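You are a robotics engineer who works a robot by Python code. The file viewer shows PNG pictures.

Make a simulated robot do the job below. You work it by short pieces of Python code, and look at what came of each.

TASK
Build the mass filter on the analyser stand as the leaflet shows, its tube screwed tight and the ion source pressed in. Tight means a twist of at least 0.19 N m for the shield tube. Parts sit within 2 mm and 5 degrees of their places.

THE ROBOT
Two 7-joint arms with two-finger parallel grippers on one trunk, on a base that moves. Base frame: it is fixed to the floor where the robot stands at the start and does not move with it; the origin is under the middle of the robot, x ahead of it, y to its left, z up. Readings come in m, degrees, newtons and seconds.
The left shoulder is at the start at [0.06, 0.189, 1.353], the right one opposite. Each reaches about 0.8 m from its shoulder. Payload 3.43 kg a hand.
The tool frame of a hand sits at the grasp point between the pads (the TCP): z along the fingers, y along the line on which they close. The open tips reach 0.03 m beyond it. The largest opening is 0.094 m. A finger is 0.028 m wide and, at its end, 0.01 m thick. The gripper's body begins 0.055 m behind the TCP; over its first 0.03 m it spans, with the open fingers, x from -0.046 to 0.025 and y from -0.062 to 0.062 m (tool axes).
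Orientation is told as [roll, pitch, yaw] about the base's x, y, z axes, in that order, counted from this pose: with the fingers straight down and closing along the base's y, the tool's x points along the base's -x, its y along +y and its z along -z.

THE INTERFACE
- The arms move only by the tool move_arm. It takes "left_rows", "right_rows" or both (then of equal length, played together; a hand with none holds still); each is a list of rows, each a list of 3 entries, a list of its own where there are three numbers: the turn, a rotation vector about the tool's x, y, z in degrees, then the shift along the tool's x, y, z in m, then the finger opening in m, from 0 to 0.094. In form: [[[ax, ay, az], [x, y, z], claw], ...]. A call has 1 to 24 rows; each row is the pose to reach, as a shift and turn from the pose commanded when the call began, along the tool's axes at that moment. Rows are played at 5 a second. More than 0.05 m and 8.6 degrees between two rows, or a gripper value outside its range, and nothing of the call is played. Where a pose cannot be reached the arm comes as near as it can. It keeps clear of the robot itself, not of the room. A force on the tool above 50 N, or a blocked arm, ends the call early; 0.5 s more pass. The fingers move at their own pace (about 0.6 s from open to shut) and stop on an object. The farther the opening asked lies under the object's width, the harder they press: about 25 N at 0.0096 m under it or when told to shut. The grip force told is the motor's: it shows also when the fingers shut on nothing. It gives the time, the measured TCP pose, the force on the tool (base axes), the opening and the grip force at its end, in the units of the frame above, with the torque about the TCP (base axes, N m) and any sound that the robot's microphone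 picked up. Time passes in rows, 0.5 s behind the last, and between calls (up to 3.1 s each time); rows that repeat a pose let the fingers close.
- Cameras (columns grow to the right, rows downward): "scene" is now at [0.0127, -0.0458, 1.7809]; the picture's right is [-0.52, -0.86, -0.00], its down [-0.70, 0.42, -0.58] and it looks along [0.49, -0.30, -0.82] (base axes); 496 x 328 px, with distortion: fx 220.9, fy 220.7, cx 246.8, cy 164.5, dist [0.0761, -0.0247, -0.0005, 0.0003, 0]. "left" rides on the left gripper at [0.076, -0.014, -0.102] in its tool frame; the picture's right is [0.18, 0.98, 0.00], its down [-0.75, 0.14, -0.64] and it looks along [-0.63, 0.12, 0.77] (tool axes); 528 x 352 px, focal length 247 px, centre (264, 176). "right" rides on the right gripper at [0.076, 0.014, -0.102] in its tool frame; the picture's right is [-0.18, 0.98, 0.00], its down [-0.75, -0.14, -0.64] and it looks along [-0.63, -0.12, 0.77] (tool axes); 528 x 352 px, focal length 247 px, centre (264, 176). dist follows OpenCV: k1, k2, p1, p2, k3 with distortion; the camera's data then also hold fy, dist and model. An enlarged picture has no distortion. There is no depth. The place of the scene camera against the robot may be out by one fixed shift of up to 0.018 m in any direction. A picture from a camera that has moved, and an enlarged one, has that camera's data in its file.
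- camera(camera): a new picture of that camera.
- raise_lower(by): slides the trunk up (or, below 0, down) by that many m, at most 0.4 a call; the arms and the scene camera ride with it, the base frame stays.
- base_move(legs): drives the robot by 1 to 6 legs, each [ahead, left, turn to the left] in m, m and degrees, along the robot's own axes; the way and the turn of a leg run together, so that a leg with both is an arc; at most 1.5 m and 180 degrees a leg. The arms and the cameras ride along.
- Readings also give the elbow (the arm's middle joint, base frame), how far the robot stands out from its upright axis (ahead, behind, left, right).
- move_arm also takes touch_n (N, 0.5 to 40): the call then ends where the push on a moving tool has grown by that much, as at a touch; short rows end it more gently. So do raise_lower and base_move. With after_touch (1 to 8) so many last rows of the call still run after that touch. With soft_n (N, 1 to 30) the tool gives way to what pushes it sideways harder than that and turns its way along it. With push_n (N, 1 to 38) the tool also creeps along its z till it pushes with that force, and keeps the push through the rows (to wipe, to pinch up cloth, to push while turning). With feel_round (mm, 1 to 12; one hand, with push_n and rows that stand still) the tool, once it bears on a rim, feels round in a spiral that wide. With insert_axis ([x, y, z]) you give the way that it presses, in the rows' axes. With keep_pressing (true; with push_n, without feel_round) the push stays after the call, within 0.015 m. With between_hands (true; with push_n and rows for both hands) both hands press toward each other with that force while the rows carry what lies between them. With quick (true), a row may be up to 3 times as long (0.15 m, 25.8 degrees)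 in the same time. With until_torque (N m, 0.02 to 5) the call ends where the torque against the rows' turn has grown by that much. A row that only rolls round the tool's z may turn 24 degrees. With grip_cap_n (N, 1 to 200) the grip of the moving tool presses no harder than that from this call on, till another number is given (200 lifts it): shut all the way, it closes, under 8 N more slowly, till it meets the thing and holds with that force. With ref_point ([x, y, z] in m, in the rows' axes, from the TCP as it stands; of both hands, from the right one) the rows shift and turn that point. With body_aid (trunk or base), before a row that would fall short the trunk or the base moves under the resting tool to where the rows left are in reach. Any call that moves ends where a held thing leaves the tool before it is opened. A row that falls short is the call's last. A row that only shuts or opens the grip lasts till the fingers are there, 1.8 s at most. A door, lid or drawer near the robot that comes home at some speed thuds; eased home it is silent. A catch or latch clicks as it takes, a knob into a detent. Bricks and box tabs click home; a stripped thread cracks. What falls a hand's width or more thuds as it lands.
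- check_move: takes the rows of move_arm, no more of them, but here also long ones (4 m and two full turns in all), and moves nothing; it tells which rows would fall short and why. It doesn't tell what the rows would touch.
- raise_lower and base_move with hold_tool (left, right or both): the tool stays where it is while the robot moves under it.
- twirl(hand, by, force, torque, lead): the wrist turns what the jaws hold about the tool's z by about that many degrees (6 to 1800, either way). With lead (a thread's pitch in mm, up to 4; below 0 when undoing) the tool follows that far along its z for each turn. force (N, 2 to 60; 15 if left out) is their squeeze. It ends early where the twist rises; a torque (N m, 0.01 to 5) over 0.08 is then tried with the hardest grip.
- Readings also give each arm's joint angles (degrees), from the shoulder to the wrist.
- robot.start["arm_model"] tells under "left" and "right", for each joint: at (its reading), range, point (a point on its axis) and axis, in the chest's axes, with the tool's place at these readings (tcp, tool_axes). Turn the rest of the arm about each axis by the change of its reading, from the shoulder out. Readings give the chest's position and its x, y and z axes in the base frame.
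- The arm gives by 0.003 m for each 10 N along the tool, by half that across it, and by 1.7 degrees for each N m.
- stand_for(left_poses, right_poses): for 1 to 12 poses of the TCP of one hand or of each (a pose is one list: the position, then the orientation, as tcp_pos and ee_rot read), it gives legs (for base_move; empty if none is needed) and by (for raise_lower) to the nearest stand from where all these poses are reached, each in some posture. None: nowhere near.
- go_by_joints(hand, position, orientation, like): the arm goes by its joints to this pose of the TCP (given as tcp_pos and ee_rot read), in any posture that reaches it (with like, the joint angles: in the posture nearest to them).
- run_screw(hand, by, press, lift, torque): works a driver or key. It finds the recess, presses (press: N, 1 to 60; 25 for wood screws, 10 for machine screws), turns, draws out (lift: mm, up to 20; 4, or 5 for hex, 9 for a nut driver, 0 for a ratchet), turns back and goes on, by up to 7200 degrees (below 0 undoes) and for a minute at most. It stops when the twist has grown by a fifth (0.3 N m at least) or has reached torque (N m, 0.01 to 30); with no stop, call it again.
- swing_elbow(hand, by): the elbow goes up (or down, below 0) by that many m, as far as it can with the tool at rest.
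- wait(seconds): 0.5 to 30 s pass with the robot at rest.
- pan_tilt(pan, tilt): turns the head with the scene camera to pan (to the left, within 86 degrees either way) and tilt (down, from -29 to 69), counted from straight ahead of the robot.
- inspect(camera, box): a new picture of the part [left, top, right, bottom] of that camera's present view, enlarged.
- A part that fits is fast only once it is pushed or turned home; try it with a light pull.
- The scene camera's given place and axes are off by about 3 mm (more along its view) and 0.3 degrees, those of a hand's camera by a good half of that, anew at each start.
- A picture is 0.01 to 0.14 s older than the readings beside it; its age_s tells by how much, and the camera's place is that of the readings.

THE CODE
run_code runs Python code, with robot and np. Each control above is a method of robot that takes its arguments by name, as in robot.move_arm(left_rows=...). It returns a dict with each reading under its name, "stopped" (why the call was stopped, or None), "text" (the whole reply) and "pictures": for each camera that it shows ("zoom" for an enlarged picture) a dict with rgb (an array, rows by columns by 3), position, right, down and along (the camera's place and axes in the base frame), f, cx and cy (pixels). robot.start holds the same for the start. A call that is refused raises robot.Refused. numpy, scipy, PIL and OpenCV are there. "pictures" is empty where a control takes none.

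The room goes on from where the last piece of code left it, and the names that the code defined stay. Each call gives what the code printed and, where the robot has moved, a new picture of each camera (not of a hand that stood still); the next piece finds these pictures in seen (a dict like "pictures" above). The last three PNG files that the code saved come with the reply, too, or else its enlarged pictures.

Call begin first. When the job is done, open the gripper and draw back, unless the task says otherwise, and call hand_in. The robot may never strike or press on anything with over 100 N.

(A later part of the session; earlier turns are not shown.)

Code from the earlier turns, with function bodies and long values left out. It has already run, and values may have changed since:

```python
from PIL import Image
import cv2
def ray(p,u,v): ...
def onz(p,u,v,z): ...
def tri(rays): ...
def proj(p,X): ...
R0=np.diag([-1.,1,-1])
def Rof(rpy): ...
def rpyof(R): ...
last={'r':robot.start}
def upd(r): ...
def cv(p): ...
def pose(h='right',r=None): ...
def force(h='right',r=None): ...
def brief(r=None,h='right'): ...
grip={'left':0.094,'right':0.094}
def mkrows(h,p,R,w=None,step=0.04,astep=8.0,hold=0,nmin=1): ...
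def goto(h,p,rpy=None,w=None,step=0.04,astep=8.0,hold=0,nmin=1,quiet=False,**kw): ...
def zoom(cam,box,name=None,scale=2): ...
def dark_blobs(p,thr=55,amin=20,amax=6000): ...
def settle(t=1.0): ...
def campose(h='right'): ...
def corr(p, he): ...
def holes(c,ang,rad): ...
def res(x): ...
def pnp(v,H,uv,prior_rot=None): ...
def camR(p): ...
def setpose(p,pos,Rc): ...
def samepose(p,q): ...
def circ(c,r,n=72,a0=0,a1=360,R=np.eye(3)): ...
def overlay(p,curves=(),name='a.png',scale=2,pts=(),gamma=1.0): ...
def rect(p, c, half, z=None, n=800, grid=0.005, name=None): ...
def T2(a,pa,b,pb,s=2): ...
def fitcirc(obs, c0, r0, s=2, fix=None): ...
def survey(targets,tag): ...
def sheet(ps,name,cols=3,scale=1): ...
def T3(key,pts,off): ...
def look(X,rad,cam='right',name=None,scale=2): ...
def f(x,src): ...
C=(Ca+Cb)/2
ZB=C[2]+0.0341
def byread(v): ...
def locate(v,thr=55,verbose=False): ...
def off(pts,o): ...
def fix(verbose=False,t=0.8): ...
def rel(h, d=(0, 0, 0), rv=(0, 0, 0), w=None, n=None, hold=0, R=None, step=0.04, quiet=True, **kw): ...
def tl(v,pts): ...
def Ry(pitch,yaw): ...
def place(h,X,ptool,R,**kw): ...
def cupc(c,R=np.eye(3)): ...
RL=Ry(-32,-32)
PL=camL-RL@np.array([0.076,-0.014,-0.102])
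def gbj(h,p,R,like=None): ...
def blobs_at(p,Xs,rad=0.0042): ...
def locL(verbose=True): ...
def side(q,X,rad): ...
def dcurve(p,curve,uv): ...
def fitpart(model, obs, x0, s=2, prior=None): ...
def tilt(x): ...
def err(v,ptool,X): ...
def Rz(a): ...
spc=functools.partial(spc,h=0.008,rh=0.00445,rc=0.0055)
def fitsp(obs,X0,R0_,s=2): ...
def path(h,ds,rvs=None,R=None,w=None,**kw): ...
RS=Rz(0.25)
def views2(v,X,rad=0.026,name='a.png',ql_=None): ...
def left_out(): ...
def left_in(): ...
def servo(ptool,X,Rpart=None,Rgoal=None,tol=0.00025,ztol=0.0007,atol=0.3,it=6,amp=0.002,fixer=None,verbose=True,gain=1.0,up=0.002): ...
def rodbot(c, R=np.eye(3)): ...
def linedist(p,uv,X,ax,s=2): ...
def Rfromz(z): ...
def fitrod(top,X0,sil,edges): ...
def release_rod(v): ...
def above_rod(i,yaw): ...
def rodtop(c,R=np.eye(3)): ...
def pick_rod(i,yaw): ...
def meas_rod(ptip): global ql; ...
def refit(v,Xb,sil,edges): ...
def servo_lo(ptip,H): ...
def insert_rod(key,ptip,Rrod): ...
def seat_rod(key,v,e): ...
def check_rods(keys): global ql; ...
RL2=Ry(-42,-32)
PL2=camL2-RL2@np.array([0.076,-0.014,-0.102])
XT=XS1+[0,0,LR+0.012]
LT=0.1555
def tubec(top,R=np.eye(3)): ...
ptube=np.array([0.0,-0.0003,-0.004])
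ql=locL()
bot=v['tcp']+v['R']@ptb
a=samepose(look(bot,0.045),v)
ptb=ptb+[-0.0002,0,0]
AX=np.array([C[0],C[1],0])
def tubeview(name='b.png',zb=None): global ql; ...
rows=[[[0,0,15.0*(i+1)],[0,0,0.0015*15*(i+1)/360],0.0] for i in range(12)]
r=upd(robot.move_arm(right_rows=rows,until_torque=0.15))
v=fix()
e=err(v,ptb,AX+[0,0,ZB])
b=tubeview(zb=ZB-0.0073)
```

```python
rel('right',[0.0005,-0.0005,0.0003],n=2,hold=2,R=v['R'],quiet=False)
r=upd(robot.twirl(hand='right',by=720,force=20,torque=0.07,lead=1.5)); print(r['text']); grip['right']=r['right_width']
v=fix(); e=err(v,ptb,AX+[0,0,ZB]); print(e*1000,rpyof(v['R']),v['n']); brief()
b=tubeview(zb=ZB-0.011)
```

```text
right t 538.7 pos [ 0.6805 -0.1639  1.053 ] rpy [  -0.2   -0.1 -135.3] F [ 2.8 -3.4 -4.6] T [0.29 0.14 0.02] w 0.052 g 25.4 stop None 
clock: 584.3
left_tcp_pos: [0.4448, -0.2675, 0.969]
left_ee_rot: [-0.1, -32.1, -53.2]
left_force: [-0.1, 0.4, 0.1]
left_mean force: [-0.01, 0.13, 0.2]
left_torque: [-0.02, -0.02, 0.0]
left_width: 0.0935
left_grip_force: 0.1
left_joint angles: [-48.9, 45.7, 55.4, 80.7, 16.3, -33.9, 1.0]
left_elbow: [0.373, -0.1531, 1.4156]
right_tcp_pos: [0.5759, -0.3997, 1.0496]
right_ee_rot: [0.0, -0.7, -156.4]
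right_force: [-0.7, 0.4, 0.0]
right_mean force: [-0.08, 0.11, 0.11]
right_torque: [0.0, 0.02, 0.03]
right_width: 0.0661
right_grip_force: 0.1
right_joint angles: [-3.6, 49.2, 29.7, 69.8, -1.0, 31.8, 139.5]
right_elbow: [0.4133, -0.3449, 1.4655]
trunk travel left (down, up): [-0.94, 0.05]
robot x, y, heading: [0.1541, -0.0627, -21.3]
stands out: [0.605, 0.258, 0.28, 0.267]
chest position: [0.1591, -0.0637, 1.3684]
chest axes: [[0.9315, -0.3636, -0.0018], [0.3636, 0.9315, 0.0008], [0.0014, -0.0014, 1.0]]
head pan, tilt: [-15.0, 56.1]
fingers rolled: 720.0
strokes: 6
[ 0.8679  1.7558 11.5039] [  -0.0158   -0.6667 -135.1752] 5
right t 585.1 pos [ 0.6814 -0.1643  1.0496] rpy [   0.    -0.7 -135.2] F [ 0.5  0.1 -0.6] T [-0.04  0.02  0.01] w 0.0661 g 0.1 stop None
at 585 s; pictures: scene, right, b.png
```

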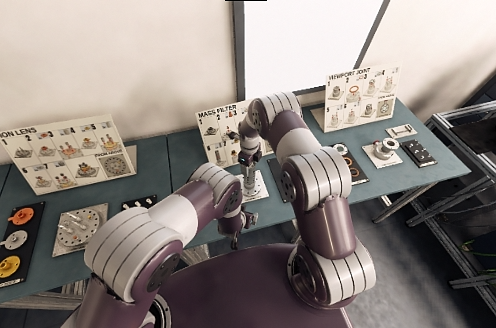

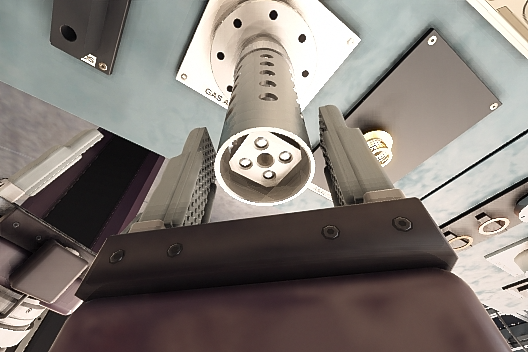

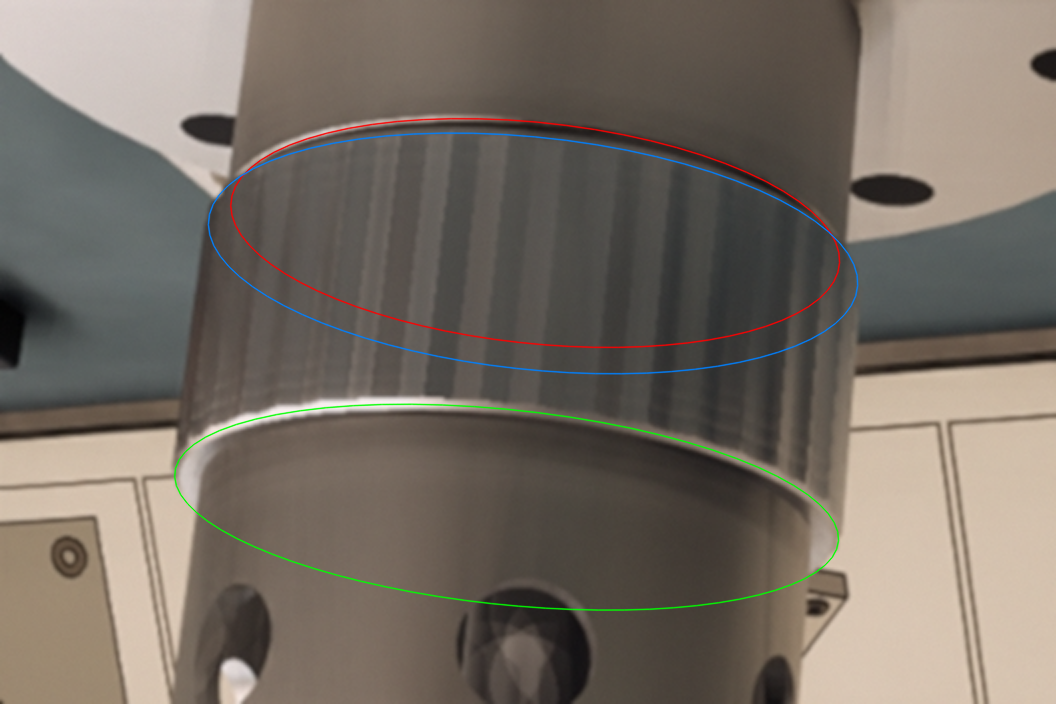

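```python
ptw=np.array([0,-0.0002,0.012])
grip['right']=0.068
rel('right',rv=[0,0,135],n=8,hold=1)
v=servo(ptw,AX+[0,0,ZB-0.0112+LT-0.016],R0,Rz(0),tol=0.0004,ztol=0.0015,atol=0.25,it=5,amp=0.0015)
r=upd(robot.twirl(hand='right',by=720,force=15,torque=0.26,lead=1.5)); print(r['text']); grip['right']=r['right_width']
v=fix(); print(err(v,ptw,AX+[0,0,ZB-0.013+LT-0.016])*1000,rpyof(v['R']),v['n']); brief()
b=tubeview(zb=ZB-0.013)
```

```text
servo 0 [0.22 0.17 0.03] [-0.21  0.47  0.24] 5
 servo 1 [ 0.05 -0.86 -0.06] [ 0.31  0.3  -0.25] 5
 servo 2 [-0.75  0.5  -0.09] [ 0.09 -0.29  0.25] 5
 servo 3 [ 0.94  0.15 -0.11] [-0.32  0.26 -0.26] 5
 servo 4 [ 0.34 -0.34  0.48] [-0.3   0.28 -0.26] 5
 servo 5 [-0.24  0.4   0.02] [-0.31  0.27 -0.25] 5
clock: 624.0
left_tcp_pos: [0.4448, -0.2674, 0.969]
left_ee_rot: [-0.1, -32.1, -53.2]
left_force: [-0.1, -0.8, 0.0]
left_mean force: [0.05, 0.14, 0.13]
left_torque: [0.0, -0.03, 0.05]
left_width: 0.0935
left_grip_force: 0.0
left_joint angles: [-48.9, 45.7, 55.4, 80.7, 16.2, -33.9, 1.0]
left_elbow: [0.373, -0.1531, 1.4156]
right_tcp_pos: [0.5747, -0.3992, 1.0494]
right_ee_rot: [0.0, -0.4, 39.7]
right_force: [-0.2, -1.3, 0.5]
right_mean force: [-0.33, -0.3, -0.22]
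right_torque: [-0.01, 0.01, -0.02]
right_width: 0.0673
right_grip_force: 0.1
right_joint angles: [-3.3, 48.8, 29.9, 70.5, 0.7, 30.5, -58.4]
right_elbow: [0.4113, -0.3474, 1.4698]
trunk travel left (down, up): [-0.94, 0.05]
robot x, y, heading: [0.1541, -0.0627, -21.3]
stands out: [0.566, 0.258, 0.28, 0.267]
chest position: [0.1592, -0.0636, 1.3684]
chest axes: [[0.9315, -0.3636, -0.0018], [0.3636, 0.9316, 0.0008], [0.0014, -0.0014, 1.0]]
head pan, tilt: [-15.0, 56.1]
fingers rolled: 177.0
strokes: 4
stopped: the twist at the wrist rose to the torque asked for
[ 0.3087 -0.2703 -1.0888] [ 0.016  -0.4336 60.8923] 6
right t 624.8 pos [ 0.6801 -0.1644  1.0494] rpy [ 0.  -0.4 60.9] F [-0.3 -0.3 -0.3] T [0.01 0.   0.03] w 0.0673 g 0.1 stop None
at 625 s; pictures: scene, right, b.png
```

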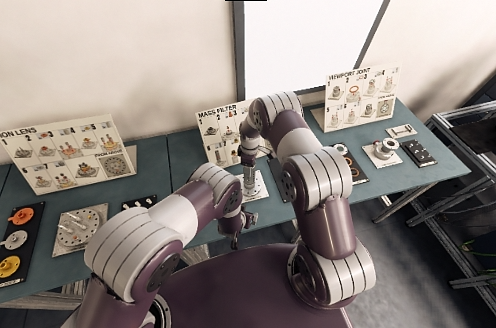

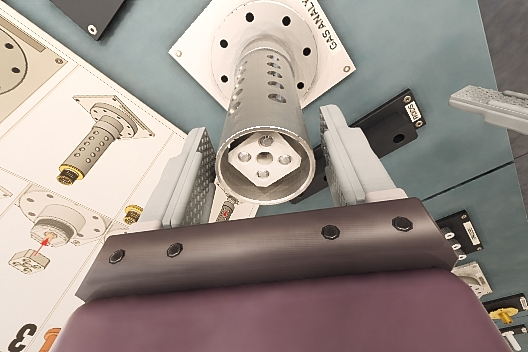

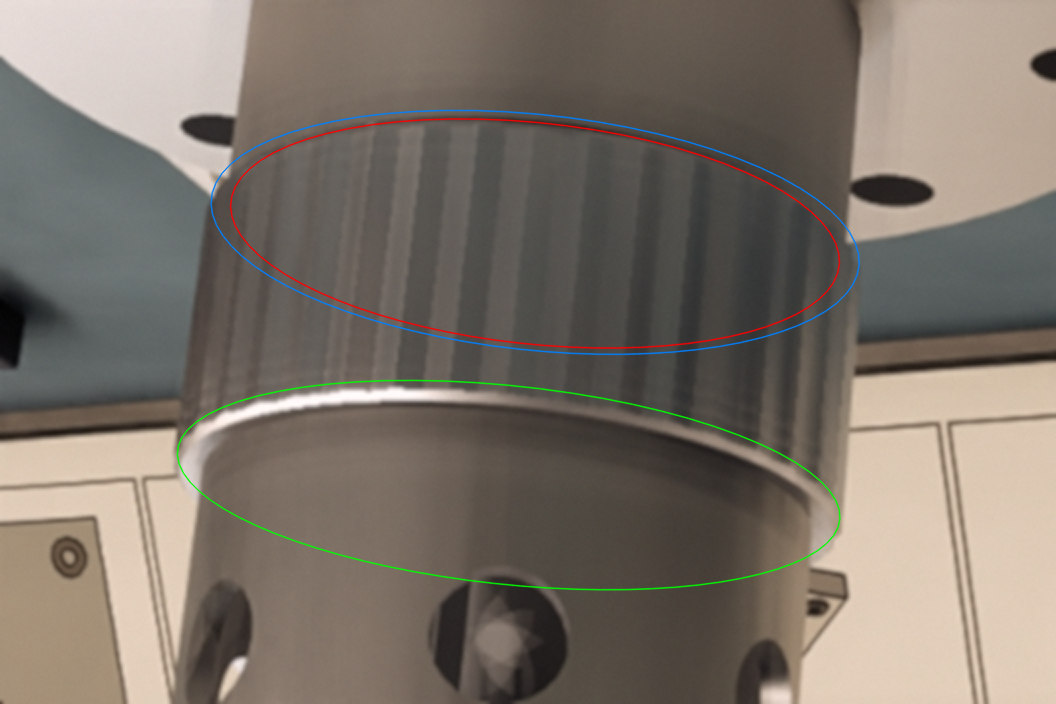

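```python
b0=side(ql,[C[0],C[1],ZB+0.008],0.03)
rel('right',w=0.0,hold=6,grip_cap_n=25,quiet=False)
def tz(n=4):
    T=[];F=[]
    for i in range(n):
        r=upd(robot.wait(seconds=0.5)); f_,t_=force(); T.append(t_); F.append(f_)
    return np.mean(T,0),np.mean(F,0)
T0,F0=tz(); print('start',np.round(T0,3),np.round(F0,1),last['r']['right_ee_rot'])
tot=0
for i in range(12):
    upd(robot.move_arm(right_rows=[[[0,0,0.4],[0,0,0],0.0]])); tot+=0.4
    T,F=tz(3); print(round(tot,1),np.round(T,3),np.round(F,1),last['r']['right_ee_rot'],last['r']['stopped'])
    if T[2]>0.23: break
b1=side(ql,[C[0],C[1],ZB+0.008],0.03)
sheet([b0,b1],'a.png',cols=2,scale=1.5)
```

```text
right t 626.5 pos [ 0.6802 -0.1644  1.0494] rpy [-0.  -0.7 60.9] F [-1.9  2.4  0.7] T [-0.   -0.05 -0.04] w 0.0511 g 25.1 stop None 
start [-0.004 -0.079 -0.082] [-1.5  1.4  0.2] [0.0, -0.7, 39.7]
0.4 [ 0.02  -0.06  -0.073] [-1.   1.6 -0.1] [0.0, -0.7, 39.7] None
0.8 [-0.04  -0.016  0.2  ] [-1.1  1.6 -0.1] [0.1, -0.5, 39.5] None
1.2 [-0.014 -0.009  0.357] [-0.3  1.3  0.5] [0.0, -0.5, 38.9] None
at 634 s; pictures: scene, right, a.png
```

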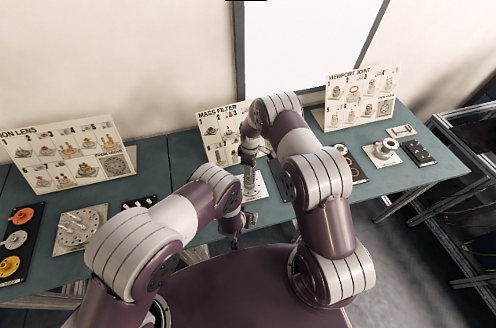

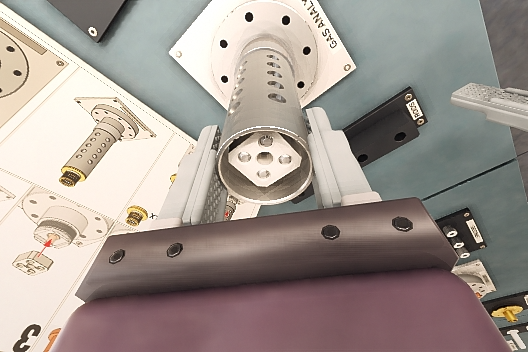

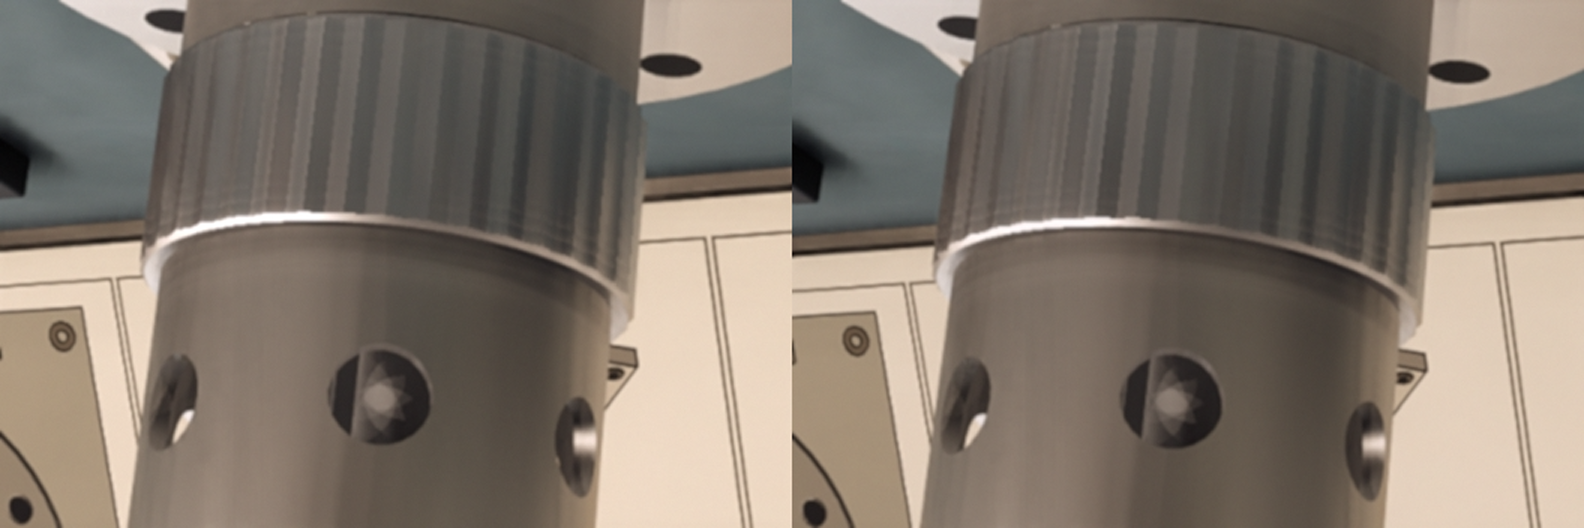

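```python
rel('right',w=0.072,hold=3,quiet=False)
rel('right',[0,0,0.05],step=0.015,quiet=False)
v=fix(True); ZR=ZB-0.012+LT
a=samepose(look([C[0],C[1],ZR],0.036),v); overlay(a,[circ([C[0],C[1],ZR],0.026),circ([C[0],C[1],ZR],0.024)]+spc(XT+[0,0,0.0005],RS)[:1],'a.png')
goto('right',[0.68,-0.26,1.11],[0,0,45],quiet=True)
ION=np.array([0.6781,-0.3814,0.866])
goto('right',[0.665,-0.39,0.97],[0,0,45],w=0.06)
v=fix(True); i1=samepose(look(ION+[0,0,0.01],0.036),v)
overlay(i1,[circ(ION,0.026),circ(ION+[0,0,0.0252],0.0162)],'b.png')
goto('right',[0.64,-0.41,0.935],[0,-25,40])
v=fix(True); i2=samepose(look(ION+[0,0,0.01],0.036),v)
overlay(i2,[circ(ION,0.026),circ(ION+[0,0,0.0252],0.0162)],'c.png')
```

```text
right t 635.2 pos [ 0.6807 -0.1647  1.0493] rpy [ 0.1 -0.6 59.7] F [ 0.  -0.3  0.2] T [0.03 0.   0.  ] w 0.0719 g 0.1 stop None 
right t 636.4 pos [ 0.6804 -0.165   1.099 ] rpy [-0.  -0.6 59.7] F [-0.  -1.   0.5] T [-0.02  0.03  0.  ] w 0.0719 g 0.1 stop None 
locate n 6 shift [-0.14 -0.81 -0.35] rot [0.01 0.   0.01] err 0.007
right t 640.1 pos [ 0.662  -0.39    0.9706] rpy [-0.2  0.1 45.3] F [ 1.  -1.5 -0.2] T [-0.01  0.01  0.04] w 0.0598 g 0.0 stop None 
locate n 3 shift [-0.48 -0.48  0.24] rot [ 0.   -0.    0.02] err 0.003
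right t 642.1 pos [ 0.6412 -0.4088  0.9358] rpy [  0.2 -24.8  40. ] F [ 0.3  0.8 -0.4] T [ 0.    0.02 -0.05] w 0.0598 g 0.1 stop None 
locate n 5 shift [-0.67 -0.61  0.04] rot [0.03 0.09 0.1 ] err 0.02
at 643 s; pictures: scene, right, a.png, b.png, c.png
```

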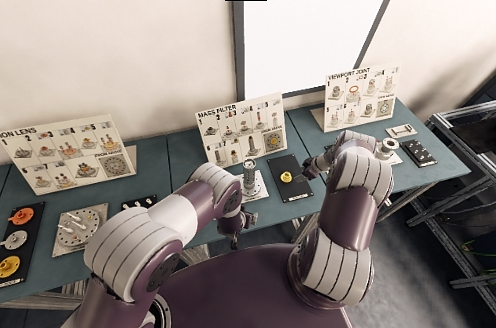

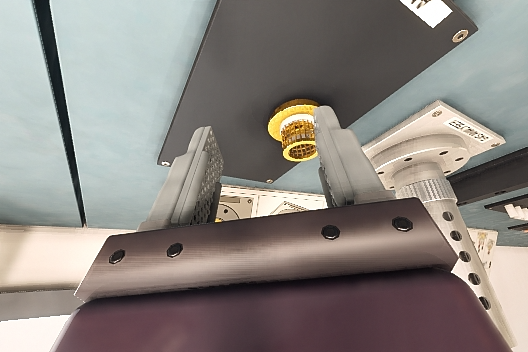

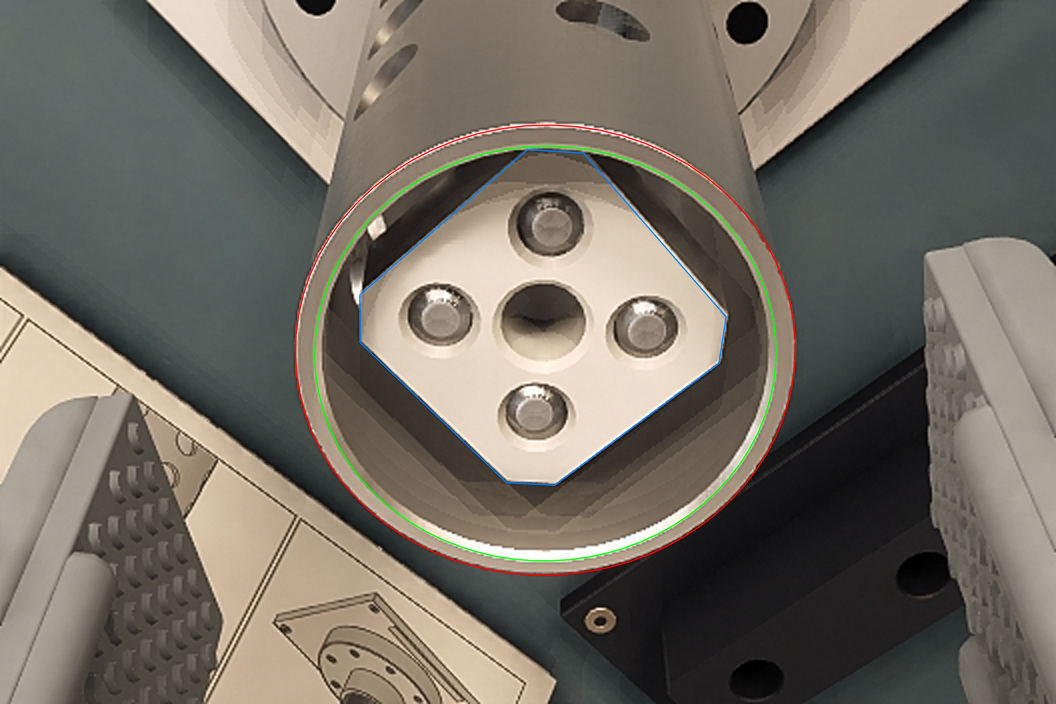

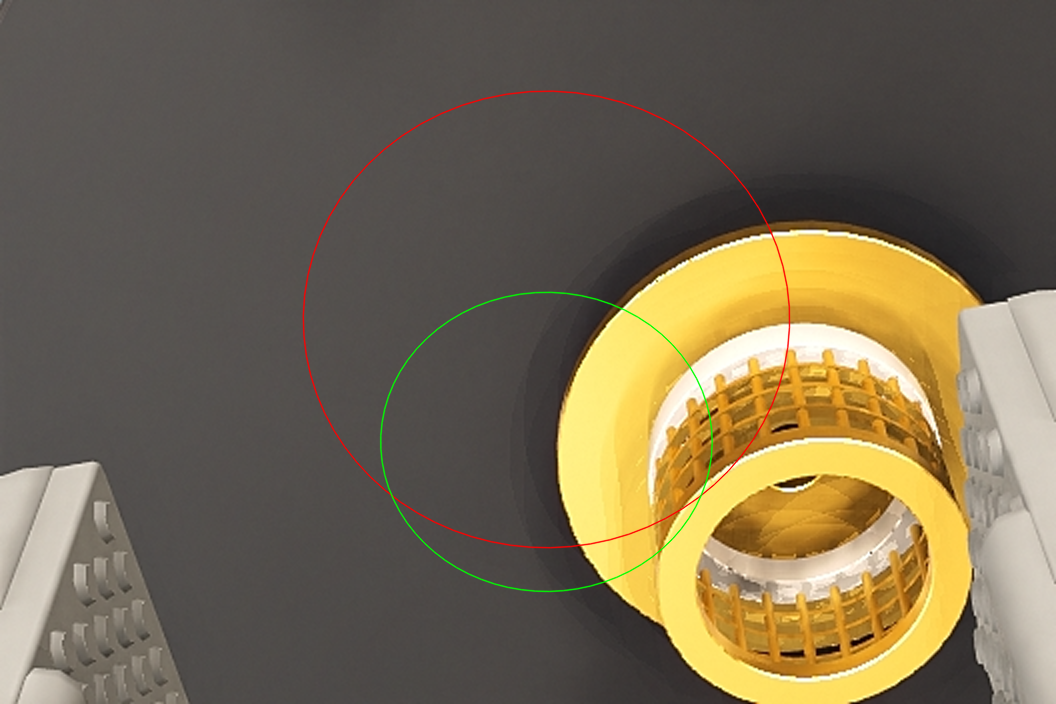

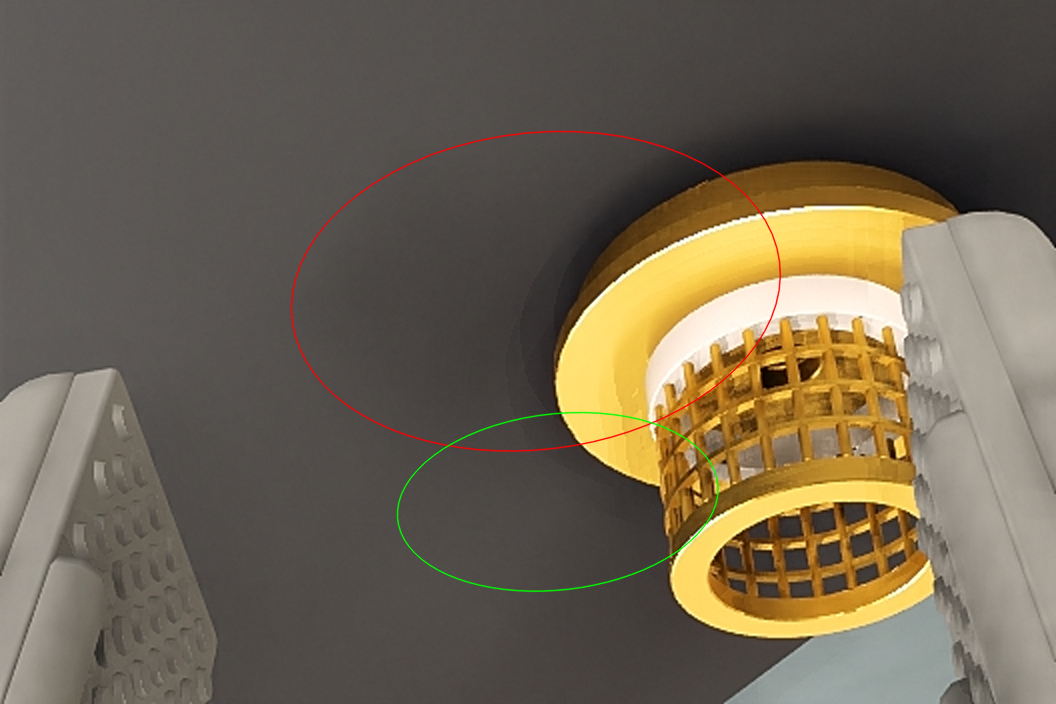

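```python
import os,glob
print(os.getcwd()); fs=sorted(glob.glob('*')); print(len(fs),fs[:12],fs[-12:])
im=Image.open([f for f in fs if 'right' in f][5]); print(im.info)
print('now',onz(i1,815/2,578/2,0.8912),onz(i2,808/2,560/2,0.8912))
```

```text
/workdir/runs/start0
6 ['a.png', 'b.png', 'c.png', 'now.json', 'pics', 'printed.txt'] ['a.png', 'b.png', 'c.png', 'now.json', 'pics', 'printed.txt']
Traceback (most recent call last):
  File "code86", line 4, in <module>
    im=Image.open([f for f in fs if 'right' in f][5]); print(im.info)
                  ~~~~~~~~~~~~~~~~~~~~~~~~~~~~~~~^^^
IndexError: list index out of range
at 643 s; pictures: none, as the robot has not moved
```

```python
print('now',onz(i1,815/2,578/2,0.8912),onz(i2,808/2,560/2,0.8912))
fs=sorted(glob.glob('pics/*')); print(len(fs),fs[:8],fs[-6:])
f0=[f for f in fs if 'right' in f and f.endswith('png')]
print(len(f0)); print(Image.open(f0[5]).info)
```

```text
now [ 0.6746 -0.3505  0.8912] [ 0.6759 -0.351   0.8912]
1064 ['pics/000_left.json', 'pics/000_left.png', 'pics/000_right.json', 'pics/000_right.png', 'pics/000_scene.json', 'pics/000_scene.png', 'pics/001_left.json', 'pics/001_left.png'] ['pics/842_left.json', 'pics/842_left.png', 'pics/842_right.json', 'pics/842_right.png', 'pics/842_scene.json', 'pics/842_scene.png']
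72
{}
at 643 s; pictures: none, as the robot has not moved
```

```python
import json
tiles=[]
for f in f0:
    j=json.load(open(f[:-4]+'.json'))
    p=cv({k:(np.array(v) if isinstance(v,list) else v) for k,v in j.items()}); p['rgb']=np.array(Image.open(f).convert('RGB'))
    mid=np.array([0.6765,-0.366,0.88]); z=(mid-p['position'])@p['along']
    if z<0.05: continue
    u,v_=proj(p,mid)
    if not(20<u<508 and 10<v_<230): continue
    im=overlay(p,[circ([0.6781,-0.3814,0.8912],0.0162),circ([0.675,-0.3508,0.8912],0.0162)],None)
    h=int(0.06*p['f']/z*2); M=np.array([[110/h,0,110-u*2*110/h],[0,110/h,110-v_*2*110/h]])
    t=cv2.warpAffine(im,M,(220,220)); cv2.putText(t,f[5:8],(3,15),0,0.55,(255,0,255),2); tiles.append(t)
print(len(tiles)); sheet(tiles[:28],'a.png',cols=7)
```

```text
44
at 643 s; pictures: a.png
```

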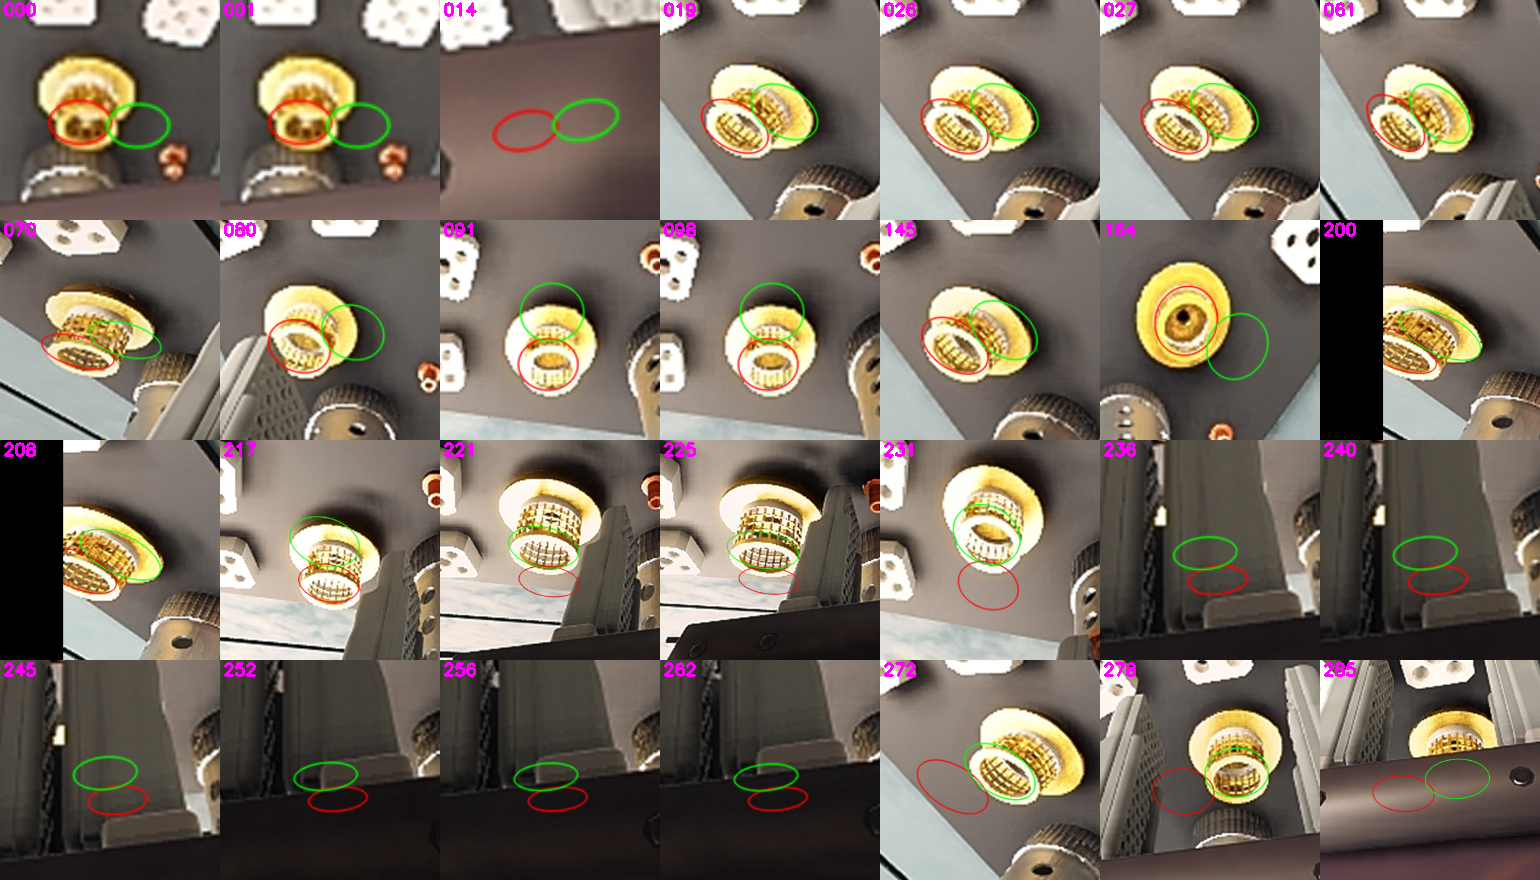

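```python
ION=np.array([0.675,-0.3508,0.866])
goto('right',[0.645,-0.378,0.94],[0,-25,40],w=0.08)
v=fix(True); i3=samepose(look(ION+[0,0,0.01],0.034),v); overlay(i3,[],'a.png')
goto('right',[0.672,-0.354,0.96],[0,0,45])
v=fix(True); i4=samepose(look(ION+[0,0,0.01],0.034),v); overlay(i4,[],'b.png')
```

```text
right t 643.9 pos [ 0.6439 -0.3801  0.939 ] rpy [ -0.1 -25.2  40.3] F [-0.5 -0.3  0. ] T [ 0.    0.   -0.02] w 0.0801 g 0.0 stop None 
locate n 3 shift [ 0.65 -0.3   0.52] rot [ 0.01 -0.06  0.04] err 0.011
right t 645.9 pos [ 0.6726 -0.3552  0.9611] rpy [ 0.1 -0.3 44.7] F [ 0.1  0.5 -0.5] T [ 0.02 -0.02  0.02] w 0.0801 g 0.0 stop None 
locate: only 2
at 647 s; pictures: scene, right, a.png, b.png
```

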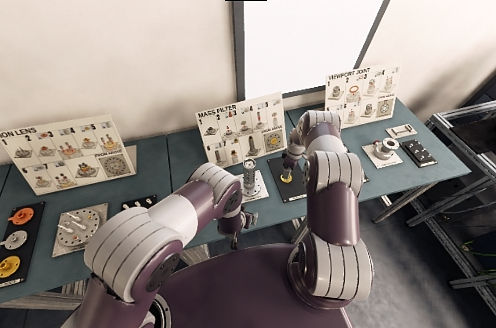

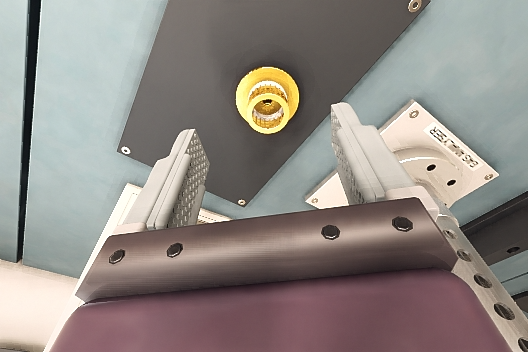

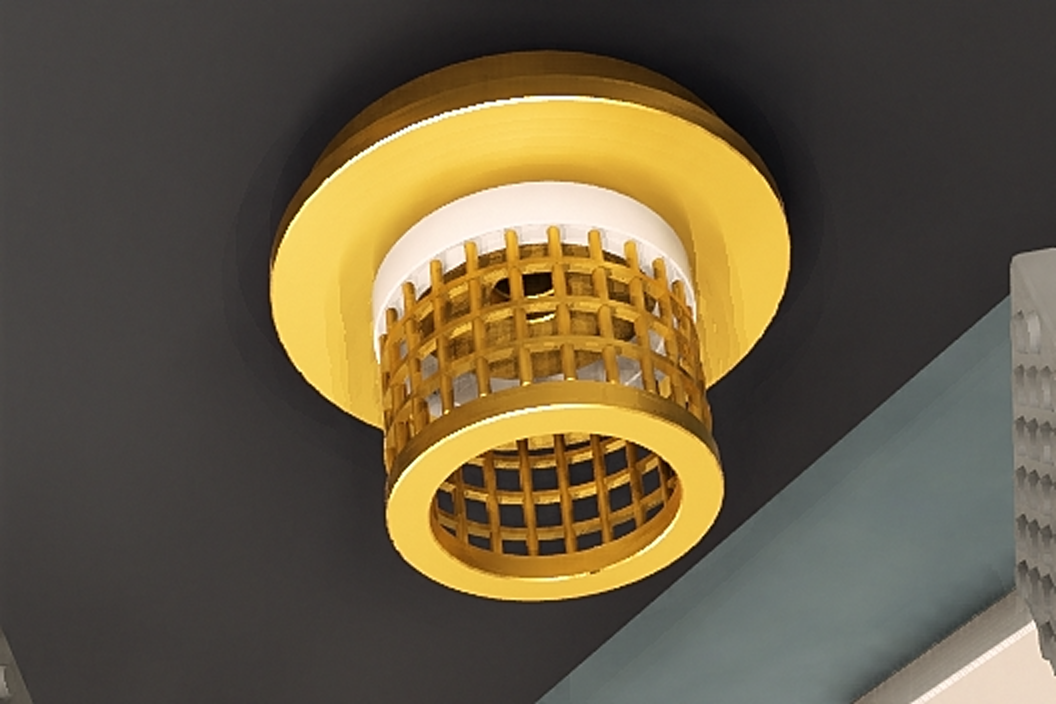

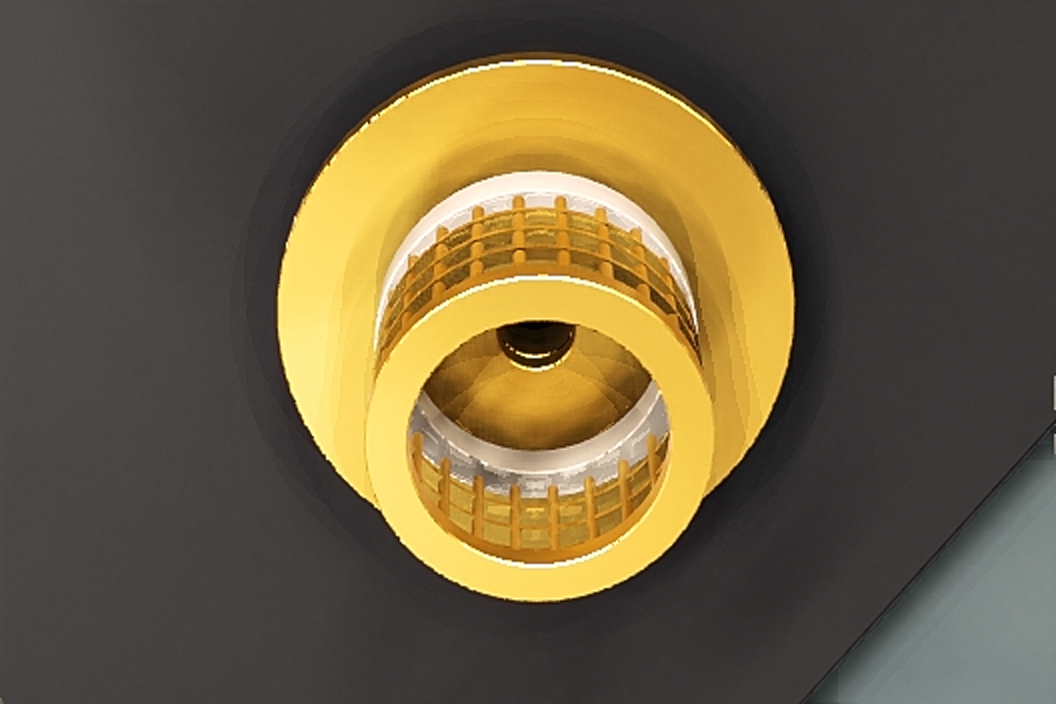

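```python
xf,e=fitcirc([(i3,[(271,290),(560,96),(791,250),(330,403),(750,350),(350,162),(720,135)])],ION,0.026,fix={3:0.026}); print('flange i3',xf,e)
xt,e=fitcirc([(i3,[(387,512),(570,404),(724,490),(535,601),(440,578),(660,570)])],ION+[0,0,0.025],0.016,fix={0:xf[0],1:xf[1]}); print('top',xt-np.r_[xf[:3],0],e)
xw,e=fitcirc([(i3,[(550,181),(400,235),(660,222)])],ION,0.016,fix={0:xf[0],1:xf[1],2:xf[2]}); print('white',xw[3],e)
xb,e=fitcirc([(i3,[(560,77),(350,143),(720,115)])],ION,0.026,fix={0:xf[0],1:xf[1],3:0.026}); print('flange underside',xb[2]-xf[2],e)
xs,e=fitcirc([(i3,[(545,50),(430,76),(660,76)])],ION-[0,0,0.009],0.0225,fix={0:xf[0],1:xf[1],3:0.0228}); print('spigot bottom',xs[2]-xf[2],e)
xf4,e=fitcirc([(i4,[(277,315),(535,59),(795,300),(345,478),(735,465),(380,112),(700,118)])],ION,0.026,fix={3:0.026}); print('flange i4',xf4,e)
xt4,e=fitcirc([(i4,[(366,440),(540,274),(714,435),(540,602)])],ION+[0,0,0.025],0.016,fix={0:xf4[0],1:xf4[1]}); print('top',xt4-np.r_[xf4[:3],0],e)
print(i4['tcp'])
```

```text
flange i3 [ 0.6741 -0.3508  0.8668  0.026 ] [-0.09  0.01 -0.04  0.19 -0.15 -0.14  0.22 -0.  ]
top [-0.      0.      0.0258  0.0159] [-0.01  0.08  0.03  0.28 -0.56  0.19 -0.    0.  ]
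white 0.015654348715358223 [-0.01  0.35 -0.34  0.   -0.   -0.  ]
flange underside -0.002354136012845953 [-0.08 -0.27  0.46 -0.    0.    0.  ]
spigot bottom -0.008709250640977495 [ 0.23 -0.2  -0.05 -0.    0.   -0.  ]
flange i4 [ 0.6741 -0.3514  0.8667  0.026 ] [ 0.05  0.09  0.13 -0.06 -0.03 -0.01 -0.18 -0.  ]
top [-0.      0.      0.0261  0.016 ] [-0.23  0.16 -0.06  0.13 -0.    0.  ]
[ 0.6722 -0.3549  0.9598]
at 647 s; pictures: none, as the robot has not moved
```

```python
ION=xf4[:3].copy()
pion=np.array([0,-0.0004,0.0318])
def ionc(c,R=np.eye(3)):
    c=np.asarray(c); z=R[:,2]
    return [circ(c,0.026,R=R),circ(c+z*0.026,0.016,R=R),circ(c-z*0.003,0.026,R=R),circ(c-z*0.009,0.0225,R=R)]
rel('right',err(i4,pion,ION+[0,0,0.035]),step=0.015,w=0.046,R=i4['R'])
settle(0.8); i5=byread(look(ION+[0,0,0.01],0.034)); print(err(i5,pion,ION)*1000)
rel('right',err(i5,pion,ION+[0,0,0.004]),step=0.008,R=i5['R'],touch_n=4,quiet=False)
settle(0.8); i5=byread(look(ION+[0,0,0.01],0.034)); print(err(i5,pion,ION)*1000)
overlay(i5,ionc(ION)[:2],'a.png')
```

```text
[ -0.7258  -1.3287 -35.139 ]
right t 650.0 pos [ 0.6728 -0.3529  0.9021] rpy [-0.  -0.1 44.8] F [-0.3  0.2  0.6] T [-0.   -0.02 -0.01] w 0.0461 g 0.1 stop None 
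[ 0.2543  1.5567 -3.2368]
at 651 s; pictures: scene, right, a.png
```

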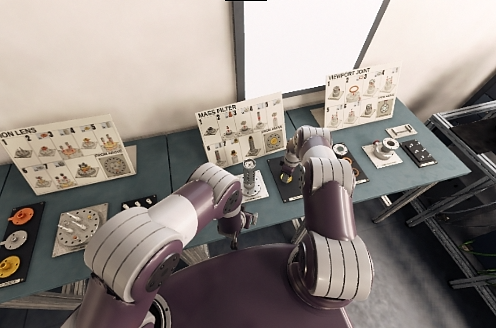

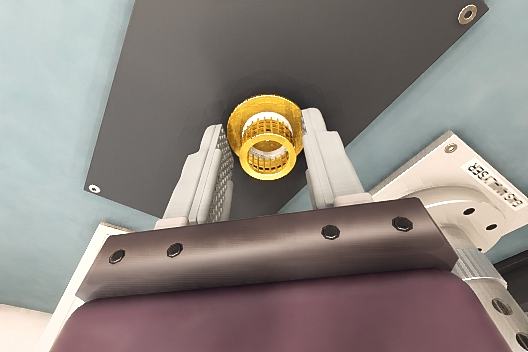

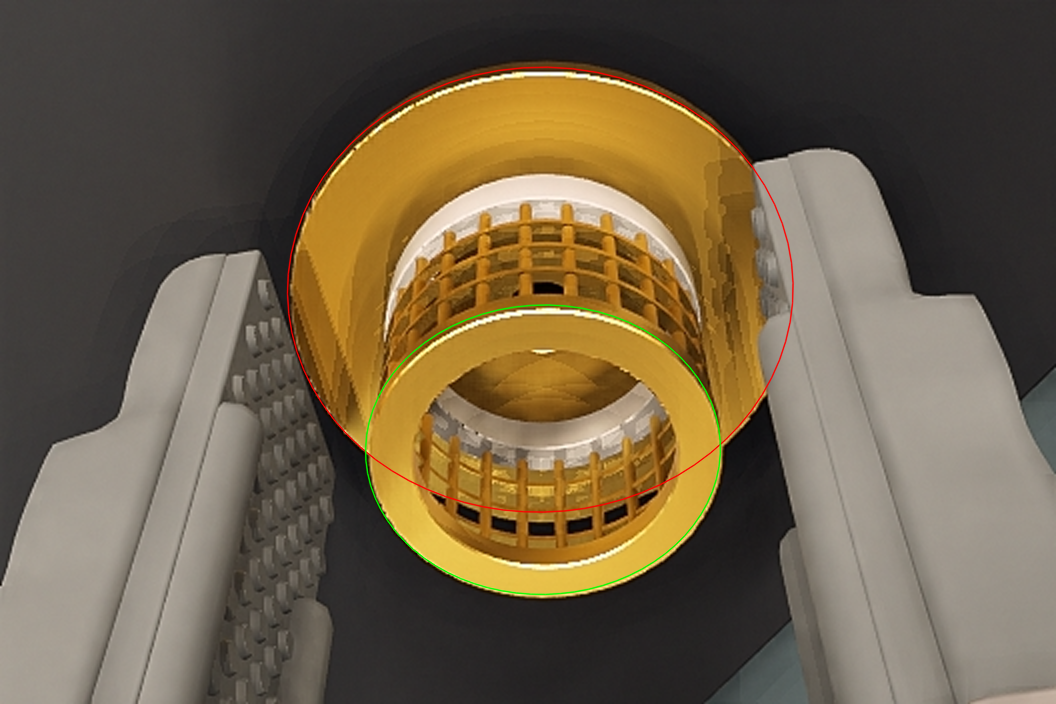

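```python
rel('right',[0.0004,0.0014,-0.0030],n=3,R=i5['R'],touch_n=4,quiet=False)
rel('right',w=0.0,hold=6,grip_cap_n=15,quiet=False)
rel('right',[0,0,0.02],step=0.008,quiet=False)
rel('right',[0,0,0.10],step=0.03)
goto('right',[0.675,-0.31,1.125],Ry(0,45),quiet=True)
goto('left',PL2+[0,0,0.01],RL2,step=0.025)
XI=np.array([C[0],C[1],ZR+0.003])    # flange top when seated
place('right',XI+[0,0,0.04],pion,Ry(0,45),step=0.03)
place('right',XI+[0,0,0.018],pion,Ry(0,45),step=0.01)
v=fix(True,t=1.2); ql=locL()
Xi=v['tcp']+v['R']@pion; Ri=v['R']@R0
a=samepose(look(Xi+[0,0,0.008],0.034),v); b=side(ql,Xi-[0,0,0.012],0.028)
rimc=[circ([C[0],C[1],ZR],0.026)]
overlay(a,ionc(Xi,Ri)[:2]+rimc,'a.png'); overlay(b,ionc(Xi,Ri)+rimc,'b.png')
```

```text
right t 651.7 pos [ 0.6728 -0.3504  0.8997] rpy [-0.  -0.1 44.8] F [-0.1  0.4 -1.3] T [ 0.02  0.02 -0.01] w 0.0461 g 0.0 stop None 
right t 654.0 pos [ 0.673  -0.3508  0.8998] rpy [ 0.2  0.  44.7] F [-0.1 -0.4  0.8] T [-0.06  0.01 -0.03] w 0.0315 g 15.2 stop None 
right t 655.0 pos [ 0.6726 -0.3517  0.9188] rpy [ 0.3 -0.1 44.7] F [ 0.1  0.6 -1.4] T [-0.    0.01  0.02] w 0.0315 g 14.9 stop None 
left t 658.8 pos [ 0.52   -0.091   1.0806] rpy [  0.  -42.  -32.1] F [-0.1  0.2 -0.4] T [-0.02 -0.02 -0.01] w 0.0935 g 0.1 stop None 
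right t 660.4 pos [ 0.6812 -0.1641  1.1265] rpy [ 0.1  0.2 45. ] F [-0.3 -0.6 -0.9] T [ 0.04 -0.01  0.01] w 0.0315 g 15.8 stop None 
right t 661.2 pos [ 0.6801 -0.1659  1.1048] rpy [ 0.2  0.2 45. ] F [-0.7 -0.5 -2. ] T [-0.02  0.02 -0.02] w 0.0315 g 15.2 stop None 
locate n 5 shift [ 0.15 -0.58  0.36] rot [ 0.01 -0.04  0.05] err 0.009
left n 5 shift [-2.48 -2.38 -0.73] rot [-0.09  0.14 -0.14] err 0.024
at 662 s; pictures: scene, right, left, a.png, b.png
```

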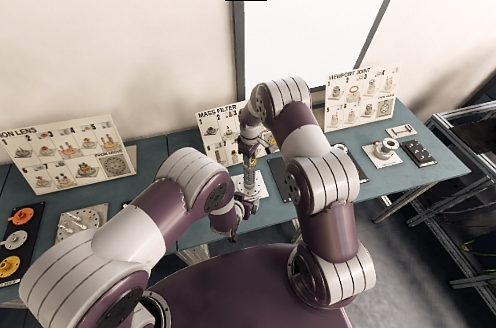

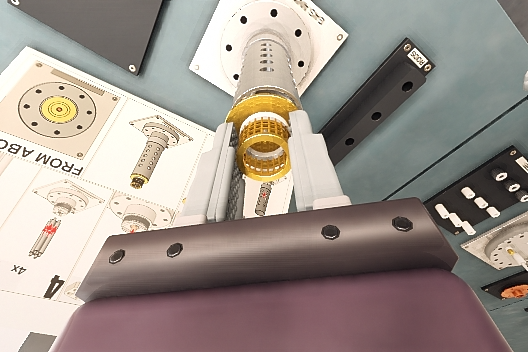

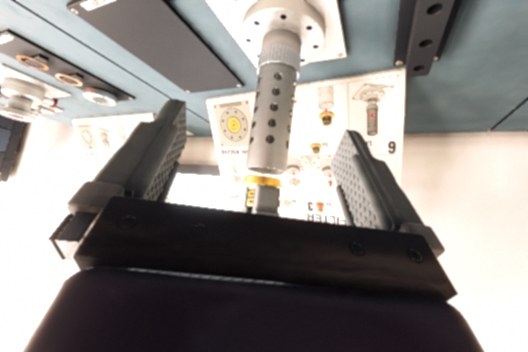

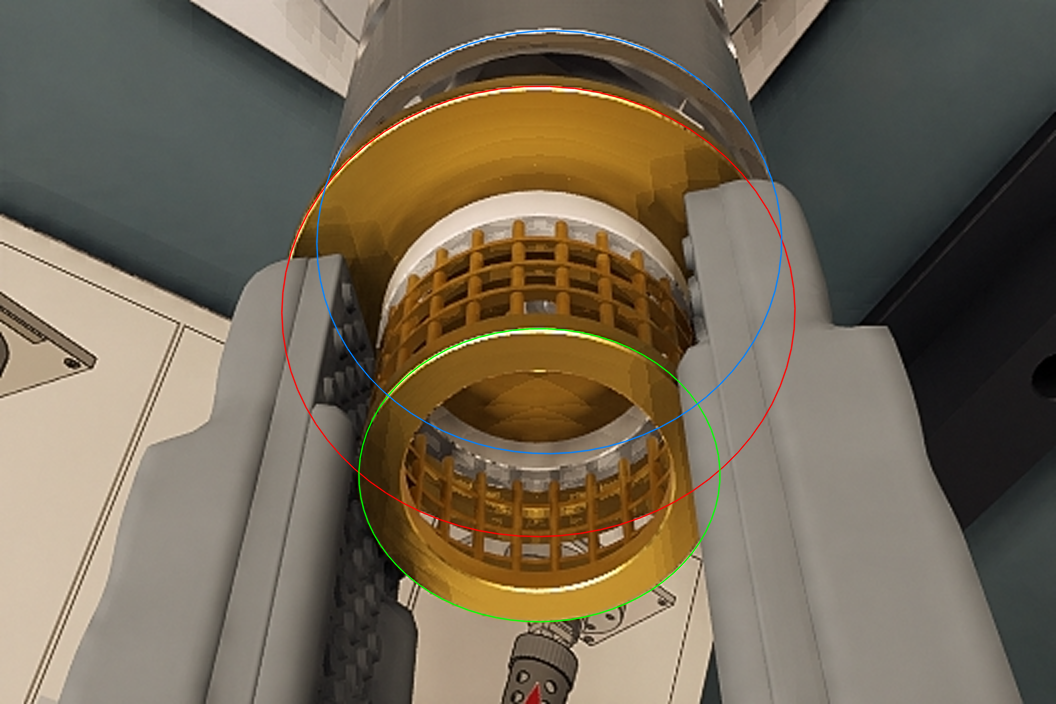

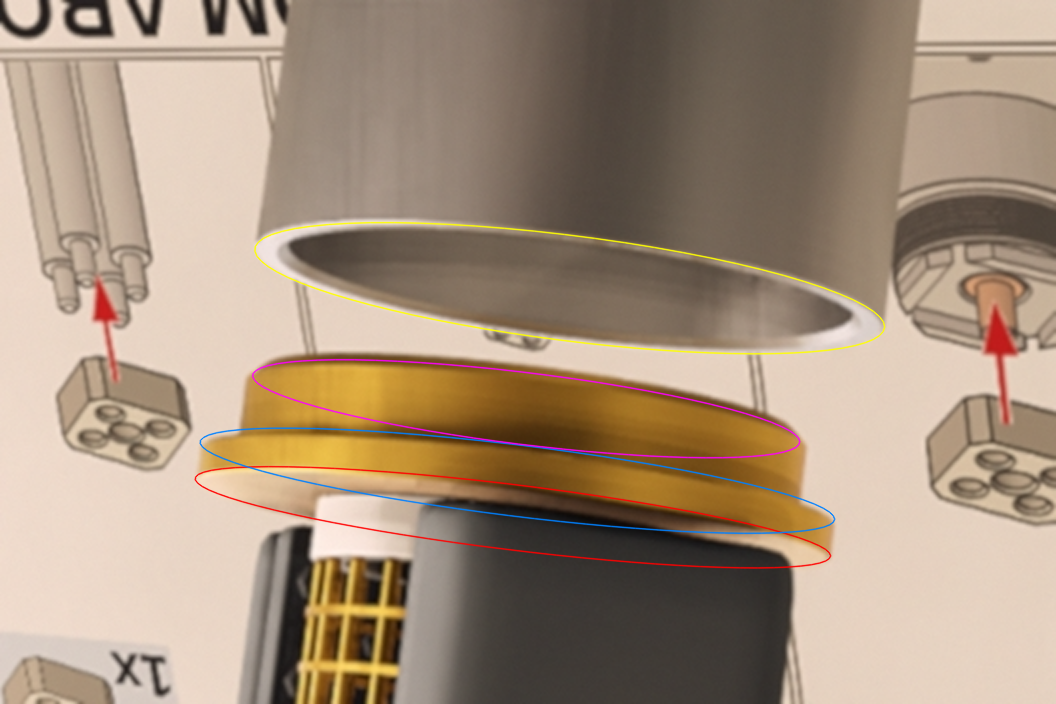

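```python
v=servo(pion,XI+[0,0,0.0095],R0,Rz(45),tol=0.0003,ztol=0.001,atol=0.3,it=6,amp=0.0015)
e=err(v,pion,XI)
rel('right',[e[0]*0.5,e[1]*0.5,e[2]-0.0005],n=10,touch_n=5,R=v['R'],quiet=False)
v=fix(); e=err(v,pion,XI); print(e*1000,rpyof(v['R'])); brief()
def ionview(name='b.png'):
    global ql
    ql=locL(False); b=side(ql,XI,0.026); overlay(b,rimc+[circ(XI,0.026)],name); return b
b=ionview()
```

```text
servo 0 [ 0.82  2.12 -6.7 ] [ 0.15 -0.26 -0.  ] 5
 servo 1 [ 0.23 -0.26 -0.64] [ 0.15 -0.22  0.01] 5
 servo 2 [-0.57 -0.42  0.57] [ 0.17 -0.24  0.01] 5
 servo 3 [-0.18  0.81 -1.59] [ 0.17 -0.23  0.01] 5
 servo 4 [0.33 0.   1.08] [ 0.11 -0.23  0.  ] 5
 servo 5 [-0.28 -0.89  0.22] [ 0.21 -0.23  0.02] 5
 servo 6 [ 0.23  0.28 -0.17] [ 0.18 -0.2   0.01] 5
right t 682.0 pos [ 0.6807 -0.1639  1.0878] rpy [ 0.1  0.3 45. ] F [-0.2  0.5 -0.6] T [-0.01 -0.06 -0.01] w 0.0315 g 15.2 stop None 
[0.0542 0.1815 0.0737] [ 0.0524  0.3206 44.9858]
right t 682.8 pos [ 0.6808 -0.1639  1.0878] rpy [ 0.   0.3 45. ] F [-0.2  1.2 -1. ] T [ 0.02 -0.02  0.03] w 0.0315 g 15.6 stop None
at 683 s; pictures: scene, right, b.png
```

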